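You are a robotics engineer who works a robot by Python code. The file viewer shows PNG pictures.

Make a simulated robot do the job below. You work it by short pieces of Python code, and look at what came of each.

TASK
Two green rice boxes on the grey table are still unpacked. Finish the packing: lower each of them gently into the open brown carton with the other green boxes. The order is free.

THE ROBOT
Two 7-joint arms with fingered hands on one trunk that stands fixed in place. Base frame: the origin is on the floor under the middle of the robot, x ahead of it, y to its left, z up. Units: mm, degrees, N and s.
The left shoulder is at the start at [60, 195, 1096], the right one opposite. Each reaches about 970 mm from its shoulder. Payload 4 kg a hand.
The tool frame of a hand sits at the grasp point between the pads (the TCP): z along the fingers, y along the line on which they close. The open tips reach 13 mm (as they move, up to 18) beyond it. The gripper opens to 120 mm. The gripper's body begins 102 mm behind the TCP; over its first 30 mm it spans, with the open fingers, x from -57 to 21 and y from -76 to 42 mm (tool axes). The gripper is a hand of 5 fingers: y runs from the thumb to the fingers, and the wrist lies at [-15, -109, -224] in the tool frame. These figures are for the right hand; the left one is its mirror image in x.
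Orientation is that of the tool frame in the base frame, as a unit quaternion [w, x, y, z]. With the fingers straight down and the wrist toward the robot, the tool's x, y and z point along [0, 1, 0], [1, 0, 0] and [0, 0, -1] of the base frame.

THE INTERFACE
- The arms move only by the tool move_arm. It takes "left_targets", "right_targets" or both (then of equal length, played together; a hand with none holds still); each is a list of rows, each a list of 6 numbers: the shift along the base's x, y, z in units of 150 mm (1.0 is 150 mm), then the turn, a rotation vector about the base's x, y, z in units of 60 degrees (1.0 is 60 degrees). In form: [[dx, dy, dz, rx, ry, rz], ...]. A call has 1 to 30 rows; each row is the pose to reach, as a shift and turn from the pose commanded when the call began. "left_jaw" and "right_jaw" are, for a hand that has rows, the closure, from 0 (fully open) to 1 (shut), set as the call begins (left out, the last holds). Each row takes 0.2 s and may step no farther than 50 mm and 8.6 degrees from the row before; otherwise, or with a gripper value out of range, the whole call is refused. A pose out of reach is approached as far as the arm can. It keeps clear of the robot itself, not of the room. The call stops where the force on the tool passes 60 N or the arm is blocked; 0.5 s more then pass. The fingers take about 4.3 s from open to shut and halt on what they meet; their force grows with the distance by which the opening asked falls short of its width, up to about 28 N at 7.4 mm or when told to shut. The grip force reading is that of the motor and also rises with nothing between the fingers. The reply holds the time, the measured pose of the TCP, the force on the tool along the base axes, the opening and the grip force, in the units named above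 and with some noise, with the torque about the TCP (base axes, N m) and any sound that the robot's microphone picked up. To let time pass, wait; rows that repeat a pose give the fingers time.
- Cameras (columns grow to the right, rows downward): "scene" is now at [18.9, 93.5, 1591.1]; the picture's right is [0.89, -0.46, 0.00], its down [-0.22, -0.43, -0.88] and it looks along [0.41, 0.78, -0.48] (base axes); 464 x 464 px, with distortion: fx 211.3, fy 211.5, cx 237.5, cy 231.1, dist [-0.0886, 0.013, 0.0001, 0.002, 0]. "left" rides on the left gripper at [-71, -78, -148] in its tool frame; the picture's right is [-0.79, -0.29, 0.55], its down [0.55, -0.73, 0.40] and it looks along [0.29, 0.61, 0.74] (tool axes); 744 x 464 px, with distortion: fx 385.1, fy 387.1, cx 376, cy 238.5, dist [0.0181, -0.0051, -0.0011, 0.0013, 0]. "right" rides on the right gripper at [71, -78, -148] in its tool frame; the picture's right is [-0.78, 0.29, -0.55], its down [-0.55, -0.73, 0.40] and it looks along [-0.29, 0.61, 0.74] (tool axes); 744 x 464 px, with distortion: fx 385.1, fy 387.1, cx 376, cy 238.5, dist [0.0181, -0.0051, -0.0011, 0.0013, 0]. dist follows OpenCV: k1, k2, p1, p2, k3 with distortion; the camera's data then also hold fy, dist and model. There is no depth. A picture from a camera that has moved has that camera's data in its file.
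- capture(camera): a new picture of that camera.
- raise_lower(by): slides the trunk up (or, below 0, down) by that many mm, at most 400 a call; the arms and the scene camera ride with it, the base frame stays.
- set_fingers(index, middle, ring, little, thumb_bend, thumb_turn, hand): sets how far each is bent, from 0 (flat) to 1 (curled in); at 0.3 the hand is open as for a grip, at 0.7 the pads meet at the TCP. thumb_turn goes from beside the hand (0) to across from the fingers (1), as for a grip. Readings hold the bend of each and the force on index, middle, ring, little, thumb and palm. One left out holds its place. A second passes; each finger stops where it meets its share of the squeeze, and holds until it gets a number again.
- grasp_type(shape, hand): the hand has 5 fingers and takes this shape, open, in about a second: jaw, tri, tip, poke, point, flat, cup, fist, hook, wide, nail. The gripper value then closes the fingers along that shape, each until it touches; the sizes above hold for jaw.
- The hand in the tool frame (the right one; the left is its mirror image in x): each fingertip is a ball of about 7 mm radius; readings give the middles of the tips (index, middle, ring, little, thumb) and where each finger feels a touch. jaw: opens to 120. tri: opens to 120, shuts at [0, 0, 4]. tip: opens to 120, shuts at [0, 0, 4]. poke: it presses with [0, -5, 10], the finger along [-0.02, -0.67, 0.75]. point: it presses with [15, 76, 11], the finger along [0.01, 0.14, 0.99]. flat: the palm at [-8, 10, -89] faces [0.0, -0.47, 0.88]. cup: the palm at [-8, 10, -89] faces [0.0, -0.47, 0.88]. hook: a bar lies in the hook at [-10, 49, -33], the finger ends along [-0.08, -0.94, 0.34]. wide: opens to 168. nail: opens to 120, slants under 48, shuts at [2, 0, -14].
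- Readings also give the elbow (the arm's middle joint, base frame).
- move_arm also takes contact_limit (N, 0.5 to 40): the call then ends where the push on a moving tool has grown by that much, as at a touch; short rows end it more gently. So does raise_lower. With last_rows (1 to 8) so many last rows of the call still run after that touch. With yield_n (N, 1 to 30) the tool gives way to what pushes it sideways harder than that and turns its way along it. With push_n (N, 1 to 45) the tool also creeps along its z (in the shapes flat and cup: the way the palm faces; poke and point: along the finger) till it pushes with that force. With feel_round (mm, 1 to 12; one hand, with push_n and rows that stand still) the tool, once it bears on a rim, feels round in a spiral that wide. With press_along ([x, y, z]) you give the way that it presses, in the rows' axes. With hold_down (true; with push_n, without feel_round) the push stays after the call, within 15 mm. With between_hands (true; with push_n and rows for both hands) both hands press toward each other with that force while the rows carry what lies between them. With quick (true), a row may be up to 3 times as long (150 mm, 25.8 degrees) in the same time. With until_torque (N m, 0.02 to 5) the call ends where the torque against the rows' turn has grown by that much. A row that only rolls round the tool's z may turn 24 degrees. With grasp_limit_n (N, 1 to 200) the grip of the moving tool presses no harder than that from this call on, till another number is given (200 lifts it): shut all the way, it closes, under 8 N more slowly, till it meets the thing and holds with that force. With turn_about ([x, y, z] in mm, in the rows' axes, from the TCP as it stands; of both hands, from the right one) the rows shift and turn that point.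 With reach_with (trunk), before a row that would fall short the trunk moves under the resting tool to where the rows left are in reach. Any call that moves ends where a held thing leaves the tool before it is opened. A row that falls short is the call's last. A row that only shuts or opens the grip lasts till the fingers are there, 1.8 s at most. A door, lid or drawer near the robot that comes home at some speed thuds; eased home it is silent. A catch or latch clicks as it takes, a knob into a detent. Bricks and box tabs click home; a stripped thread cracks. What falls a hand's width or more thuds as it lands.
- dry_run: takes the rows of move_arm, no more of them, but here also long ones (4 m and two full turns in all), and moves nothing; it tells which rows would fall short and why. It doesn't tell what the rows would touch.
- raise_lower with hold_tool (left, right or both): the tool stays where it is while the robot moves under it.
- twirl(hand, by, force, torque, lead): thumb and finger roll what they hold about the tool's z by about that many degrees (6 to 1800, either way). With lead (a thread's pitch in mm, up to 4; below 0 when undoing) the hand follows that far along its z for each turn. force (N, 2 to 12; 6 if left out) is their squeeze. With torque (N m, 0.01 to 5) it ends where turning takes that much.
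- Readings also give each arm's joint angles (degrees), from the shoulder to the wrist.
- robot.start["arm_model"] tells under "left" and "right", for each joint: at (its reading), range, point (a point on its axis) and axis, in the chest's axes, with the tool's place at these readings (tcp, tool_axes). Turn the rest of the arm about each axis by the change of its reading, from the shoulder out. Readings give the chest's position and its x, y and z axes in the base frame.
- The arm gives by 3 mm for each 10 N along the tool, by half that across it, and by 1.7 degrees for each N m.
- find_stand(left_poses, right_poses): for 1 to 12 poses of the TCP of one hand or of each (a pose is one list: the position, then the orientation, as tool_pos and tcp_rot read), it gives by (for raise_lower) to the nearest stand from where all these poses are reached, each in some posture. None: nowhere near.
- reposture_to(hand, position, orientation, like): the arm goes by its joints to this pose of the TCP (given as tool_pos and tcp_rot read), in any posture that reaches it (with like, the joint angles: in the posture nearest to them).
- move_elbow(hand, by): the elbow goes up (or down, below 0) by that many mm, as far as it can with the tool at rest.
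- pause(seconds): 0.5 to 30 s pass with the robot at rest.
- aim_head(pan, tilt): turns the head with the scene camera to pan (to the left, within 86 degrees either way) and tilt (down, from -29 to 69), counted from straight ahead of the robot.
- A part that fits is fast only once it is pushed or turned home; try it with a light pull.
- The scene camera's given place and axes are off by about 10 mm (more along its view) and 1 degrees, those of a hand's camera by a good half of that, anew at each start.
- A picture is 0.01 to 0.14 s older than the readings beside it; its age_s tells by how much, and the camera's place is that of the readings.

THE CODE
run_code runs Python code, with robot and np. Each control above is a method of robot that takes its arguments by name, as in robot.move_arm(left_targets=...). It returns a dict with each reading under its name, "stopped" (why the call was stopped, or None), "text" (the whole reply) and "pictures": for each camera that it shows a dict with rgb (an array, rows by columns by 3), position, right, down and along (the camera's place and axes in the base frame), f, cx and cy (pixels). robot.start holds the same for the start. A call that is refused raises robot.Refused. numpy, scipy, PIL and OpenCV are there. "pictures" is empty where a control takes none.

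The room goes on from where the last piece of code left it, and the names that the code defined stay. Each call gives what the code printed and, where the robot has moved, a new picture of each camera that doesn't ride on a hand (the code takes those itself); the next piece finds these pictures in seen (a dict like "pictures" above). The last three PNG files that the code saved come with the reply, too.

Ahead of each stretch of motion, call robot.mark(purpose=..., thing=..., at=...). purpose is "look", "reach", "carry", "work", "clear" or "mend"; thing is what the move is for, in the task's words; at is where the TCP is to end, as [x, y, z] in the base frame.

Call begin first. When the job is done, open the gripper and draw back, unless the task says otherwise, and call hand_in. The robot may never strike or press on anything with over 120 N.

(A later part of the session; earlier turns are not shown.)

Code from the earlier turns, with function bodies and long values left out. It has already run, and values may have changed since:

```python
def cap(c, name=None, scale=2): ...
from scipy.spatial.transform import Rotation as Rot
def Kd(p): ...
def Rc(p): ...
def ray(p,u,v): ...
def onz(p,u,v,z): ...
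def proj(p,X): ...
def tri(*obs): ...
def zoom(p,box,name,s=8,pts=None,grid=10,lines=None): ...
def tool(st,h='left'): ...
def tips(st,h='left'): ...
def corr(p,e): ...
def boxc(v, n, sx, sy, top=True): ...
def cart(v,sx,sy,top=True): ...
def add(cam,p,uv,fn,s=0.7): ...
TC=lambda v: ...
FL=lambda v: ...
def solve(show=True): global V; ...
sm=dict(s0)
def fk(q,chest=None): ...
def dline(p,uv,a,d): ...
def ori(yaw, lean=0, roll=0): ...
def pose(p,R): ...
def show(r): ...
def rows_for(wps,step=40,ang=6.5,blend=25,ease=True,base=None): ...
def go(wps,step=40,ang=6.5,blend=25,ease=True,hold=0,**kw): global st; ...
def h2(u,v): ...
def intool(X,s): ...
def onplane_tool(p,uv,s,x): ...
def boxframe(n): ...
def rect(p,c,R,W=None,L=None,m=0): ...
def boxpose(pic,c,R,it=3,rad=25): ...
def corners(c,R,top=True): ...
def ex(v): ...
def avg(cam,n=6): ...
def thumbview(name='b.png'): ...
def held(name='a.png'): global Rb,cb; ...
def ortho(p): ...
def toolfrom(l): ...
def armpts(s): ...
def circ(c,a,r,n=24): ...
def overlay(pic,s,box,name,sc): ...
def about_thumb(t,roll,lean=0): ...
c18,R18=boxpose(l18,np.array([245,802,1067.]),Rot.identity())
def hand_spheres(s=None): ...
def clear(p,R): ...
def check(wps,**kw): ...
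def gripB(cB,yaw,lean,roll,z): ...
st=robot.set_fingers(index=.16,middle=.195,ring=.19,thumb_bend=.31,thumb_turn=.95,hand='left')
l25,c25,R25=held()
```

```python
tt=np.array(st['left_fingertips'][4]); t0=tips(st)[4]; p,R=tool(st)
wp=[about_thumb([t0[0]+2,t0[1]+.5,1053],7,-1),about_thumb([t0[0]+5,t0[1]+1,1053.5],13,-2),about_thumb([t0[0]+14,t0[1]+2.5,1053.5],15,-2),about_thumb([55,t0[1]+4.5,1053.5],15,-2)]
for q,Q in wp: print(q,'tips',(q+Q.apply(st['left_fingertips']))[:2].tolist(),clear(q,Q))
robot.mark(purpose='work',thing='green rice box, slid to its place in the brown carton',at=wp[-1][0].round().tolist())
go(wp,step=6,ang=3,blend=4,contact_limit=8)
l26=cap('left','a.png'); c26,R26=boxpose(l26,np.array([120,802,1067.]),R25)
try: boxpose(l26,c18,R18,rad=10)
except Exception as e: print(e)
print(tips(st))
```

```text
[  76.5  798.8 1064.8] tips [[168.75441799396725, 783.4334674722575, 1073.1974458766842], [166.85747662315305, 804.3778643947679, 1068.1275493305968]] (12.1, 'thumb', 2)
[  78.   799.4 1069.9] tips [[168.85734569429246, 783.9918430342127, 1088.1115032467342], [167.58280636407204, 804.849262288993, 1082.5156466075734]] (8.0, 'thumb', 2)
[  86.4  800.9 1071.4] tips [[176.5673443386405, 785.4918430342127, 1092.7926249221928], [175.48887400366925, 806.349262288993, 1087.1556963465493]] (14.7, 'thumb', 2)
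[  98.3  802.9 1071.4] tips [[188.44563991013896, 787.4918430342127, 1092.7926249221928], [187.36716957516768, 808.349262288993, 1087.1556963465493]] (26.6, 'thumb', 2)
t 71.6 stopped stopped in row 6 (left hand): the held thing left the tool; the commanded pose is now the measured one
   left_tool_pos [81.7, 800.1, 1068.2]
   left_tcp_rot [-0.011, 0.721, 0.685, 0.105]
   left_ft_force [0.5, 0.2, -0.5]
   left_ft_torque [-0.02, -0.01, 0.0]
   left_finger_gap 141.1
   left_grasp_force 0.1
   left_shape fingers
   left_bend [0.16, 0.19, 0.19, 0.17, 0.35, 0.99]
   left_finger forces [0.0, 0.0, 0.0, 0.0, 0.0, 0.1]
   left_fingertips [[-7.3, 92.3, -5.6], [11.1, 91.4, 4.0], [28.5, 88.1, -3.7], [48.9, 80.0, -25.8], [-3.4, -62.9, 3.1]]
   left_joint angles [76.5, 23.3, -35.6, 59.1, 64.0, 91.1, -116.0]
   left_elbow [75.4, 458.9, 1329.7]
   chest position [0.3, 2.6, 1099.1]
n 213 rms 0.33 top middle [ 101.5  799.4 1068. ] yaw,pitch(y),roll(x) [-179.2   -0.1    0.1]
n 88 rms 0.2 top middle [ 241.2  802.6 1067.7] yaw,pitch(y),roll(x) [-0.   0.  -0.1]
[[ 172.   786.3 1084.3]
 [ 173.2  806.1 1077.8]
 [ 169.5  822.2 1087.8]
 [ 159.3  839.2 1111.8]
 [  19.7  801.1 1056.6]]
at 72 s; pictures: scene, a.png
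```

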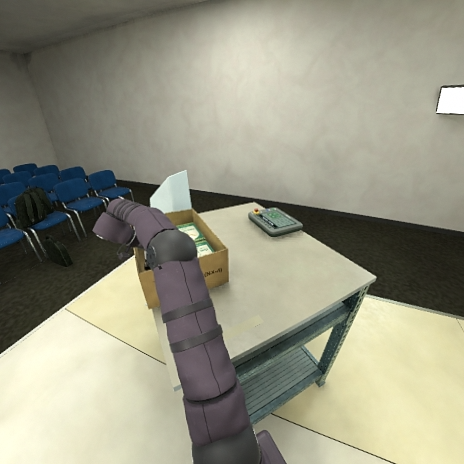

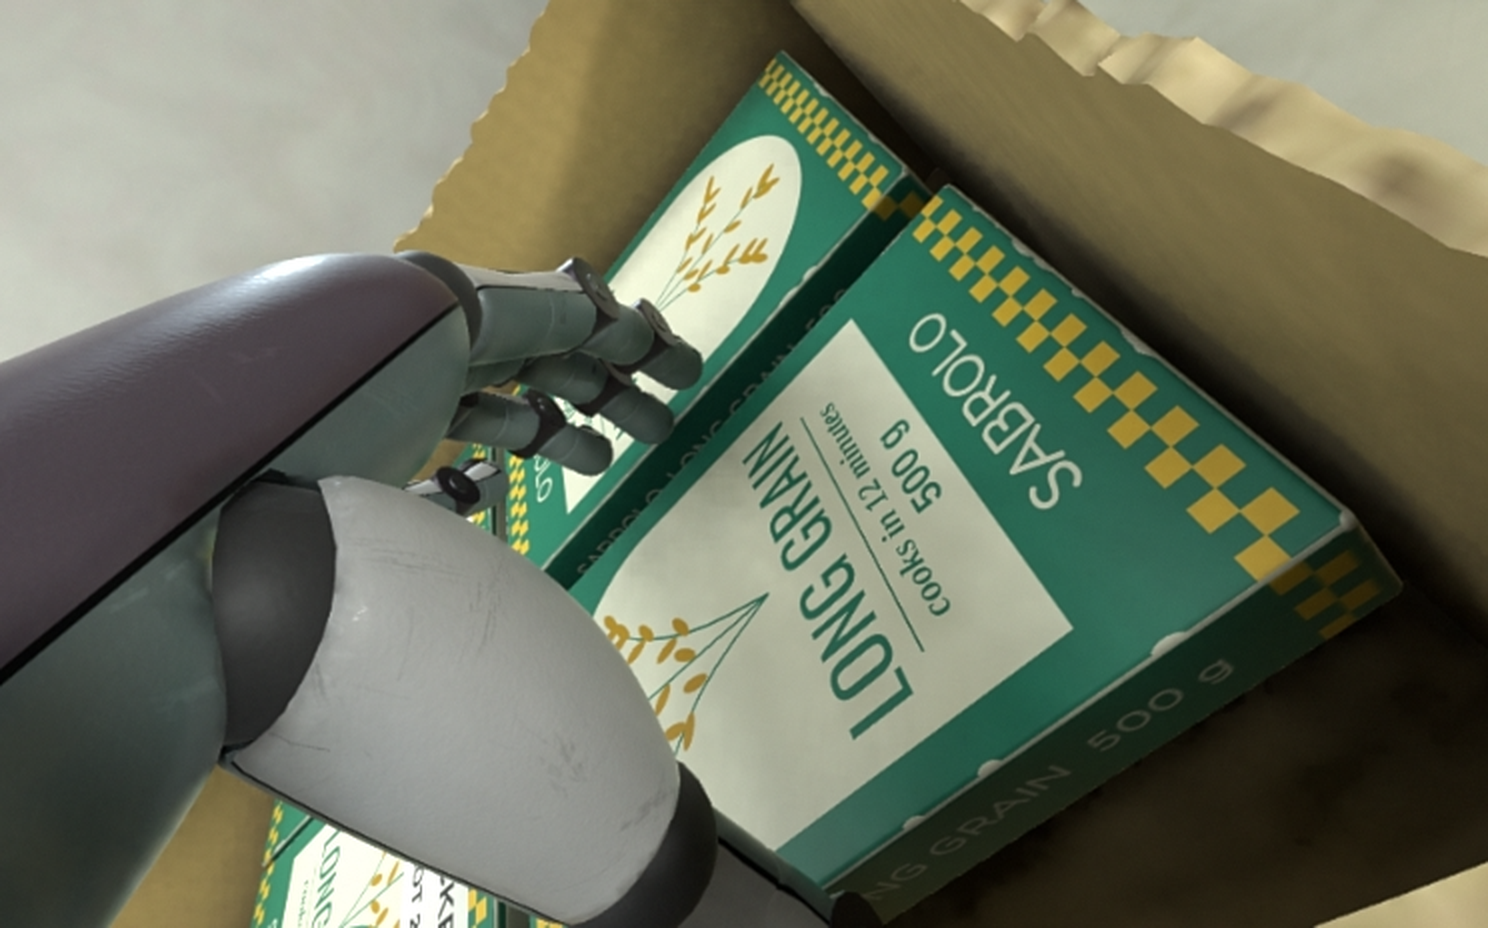

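```python
tt=np.array(st['left_fingertips'][4]); t0=tips(st)[4]; p,R=tool(st)
wp=[about_thumb([32,801.5,1056.5],3),about_thumb([59,802.5,1056.5],3)]
robot.mark(purpose='work',thing='green rice box, slid to its place in the brown carton',at=wp[-1][0].round().tolist())
go(wp,step=5,ang=3,blend=4,contact_limit=7)
l27=cap('left','a.png'); c27,R27=boxpose(l27,np.array([120,802,1067.]),R25)
try: boxpose(l27,c18,R18,rad=10)
except Exception as e: print(e)
print(tips(st))
```

```text
t 74.3 stopped None
   left_tool_pos [117.2, 801.7, 1071.8]
   left_tcp_rot [0.003, 0.717, 0.686, 0.124]
   left_ft_force [-4.8, 0.7, 2.6]
   left_ft_torque [0.03, 0.16, -0.07]
   left_finger_gap 141.8
   left_grasp_force 2.9
   left_shape fingers
   left_bend [0.16, 0.19, 0.19, 0.17, 0.34, 1.0]
   left_finger forces [0.0, 0.1, 0.1, 0.0, 5.6, 0.1]
   left_fingertips [[-9.5, 92.5, -5.9], [11.1, 91.4, 4.0], [28.5, 88.1, -3.7], [48.9, 80.0, -25.8], [0.1, -64.2, 1.5]]
   left_touch [None, None, None, None, [-0.4, -54.9, -5.5]]
   left_joint angles [73.8, 22.0, -34.1, 60.7, 64.7, 88.5, -114.3]
   left_elbow [87.1, 453.3, 1337.1]
   chest position [-0.2, 2.3, 1099.2]
n 216 rms 0.35 top middle [ 122.3  801.8 1070. ] yaw,pitch(y),roll(x) [179.2  -0.2   0. ]
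n 127 rms 0.21 top middle [ 243.4  803.9 1069.5] yaw,pitch(y),roll(x) [-0.7  0.1  0.1]
[[ 206.8  785.9 1092. ]
 [ 208.1  807.9 1085.8]
 [ 203.9  824.  1095.7]
 [ 192.5  840.9 1119.3]
 [  54.4  805.8 1059.2]]
at 74 s; pictures: scene, a.png
```

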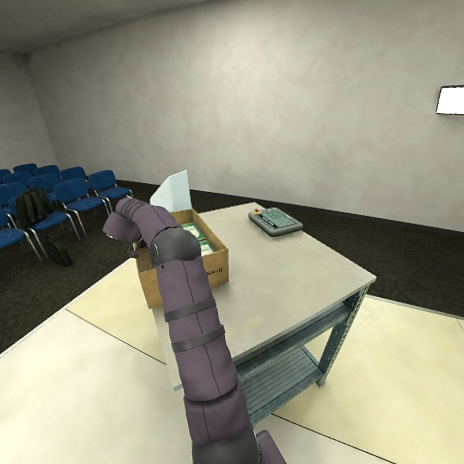

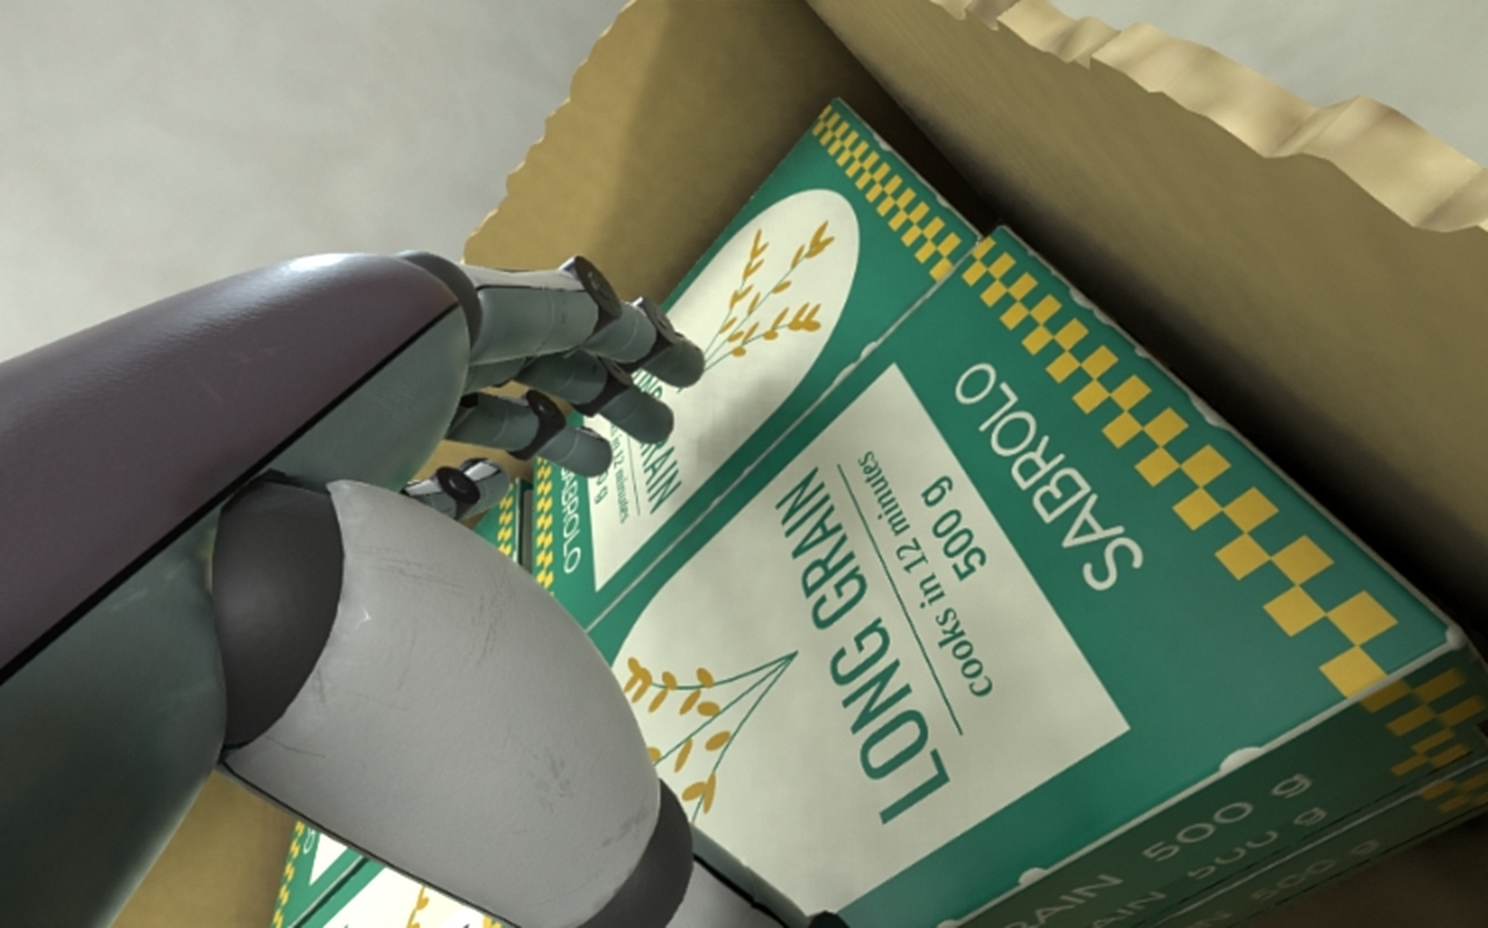

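```python
p,R=tool(st)
wp=[(p+[-9,0,9],R),(p+[-3,-3,70],R),(np.array([150,760,1210.]),ori(-2,6,7)),(np.array([420,500,1260.]),ori(0,0,0))]
rows=rows_for(wp,step=32,blend=14)
cl=[clear(p+150*np.array(r[:3]),Rot.from_rotvec(np.array(r[3:])*60,degrees=True)*R)[0] for r in rows]
txt=robot.dry_run(left_targets=rows)['text']; print(min(cl),txt, np.array(rows[:3])[:,:3]*150)
if min(cl)>10 and 'every row' in txt:
    robot.mark(purpose='clear',thing='brown carton with the green boxes',at=[420,500,1260])
    go(wp,step=32,blend=14)
    sf=avg('scene'); zoom(sf,(115,190,315,320),'a.png',s=6); zoom(sm,(115,190,315,320),'b.png',s=6)
```

```text
37.4 every row is in reach
left fingertips at the last pose, as now bent (base frame): [[515.0, 491.0, 1266.0], [514.0, 511.0, 1257.0], [511.0, 529.0, 1264.0], [503.0, 549.0, 1285.0], [360.0, 499.0, 1257.0]] [[-6.2 -0.1  8.4]
 [-7.  -1.  29.2]
 [-3.8 -2.6 60.5]]
t 79.8 stopped None
   left_tool_pos [425.0, 501.6, 1257.4]
   left_tcp_rot [0.005, 0.708, 0.706, 0.001]
   left_ft_force [0.5, 0.2, 0.3]
   left_ft_torque [-0.01, 0.01, -0.01]
   left_finger_gap 133.2
   left_grasp_force 0.0
   left_shape fingers
   left_bend [0.16, 0.19, 0.19, 0.16, 0.36, 1.0]
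   left_finger forces [0.1, 0.0, 0.0, 0.0, 0.0, 0.1]
   left_fingertips [[-9.5, 92.5, -5.9], [11.1, 91.4, 4.0], [28.5, 88.1, -3.7], [48.9, 80.7, -26.4], [-3.3, -55.3, 4.4]]
   left_joint angles [37.2, -11.9, 11.7, 88.3, 3.6, 61.6, -32.3]
   left_elbow [34.6, 288.3, 1437.6]
   chest position [0.8, 1.6, 1099.1]
at 80 s; pictures: scene, a.png, b.png
```

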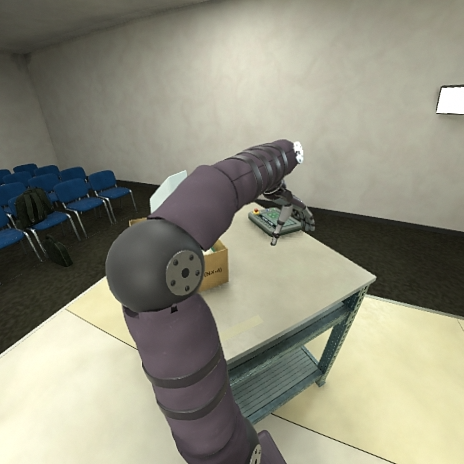

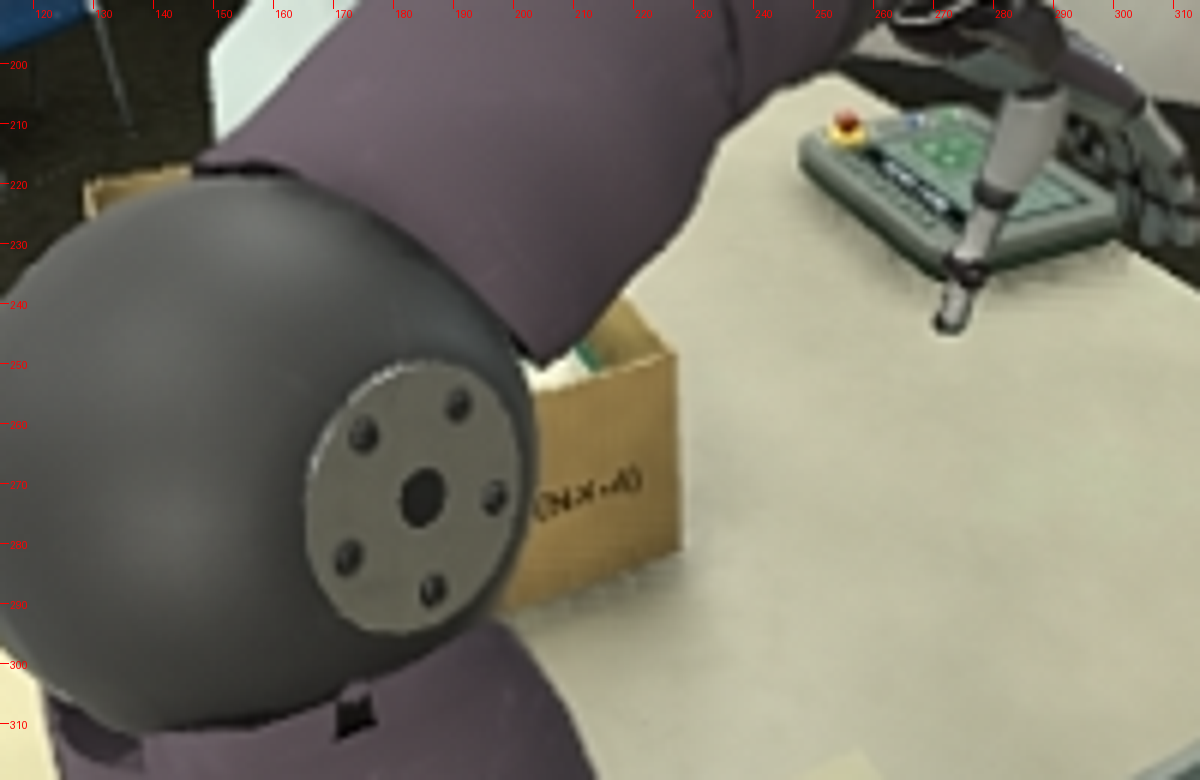

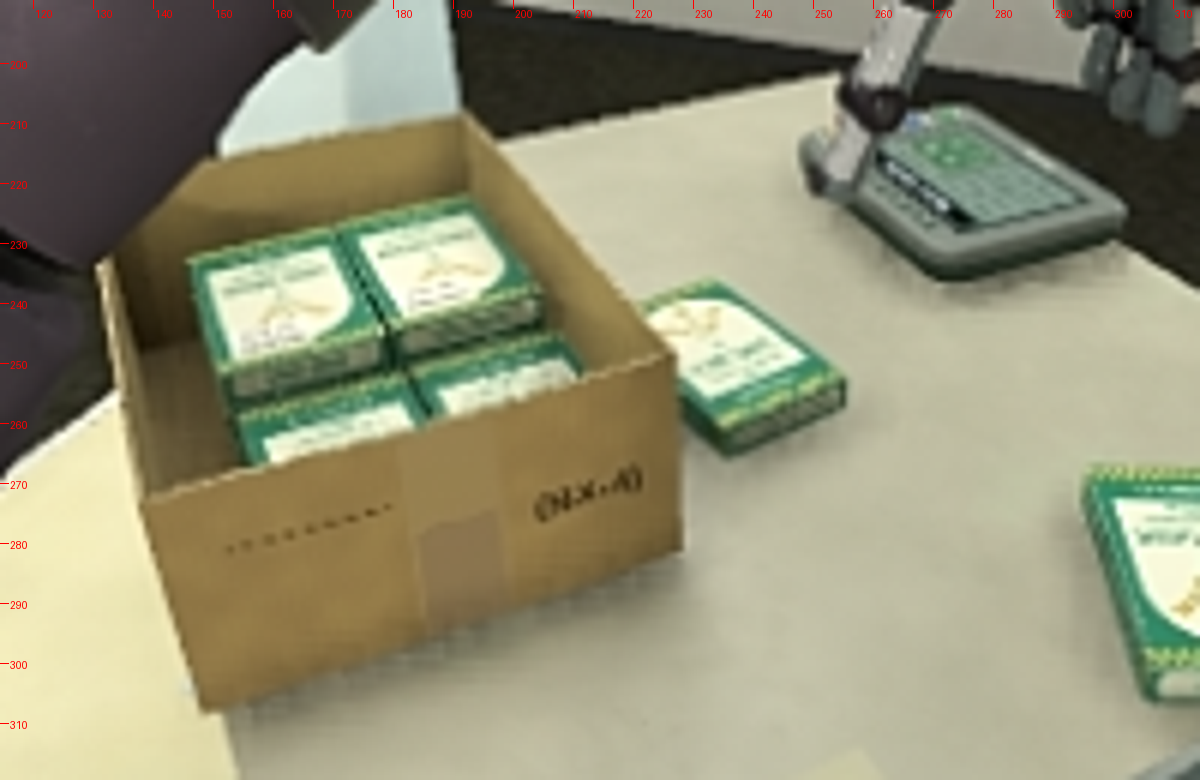

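Request:
hand_in()

```text
Handed in.
```

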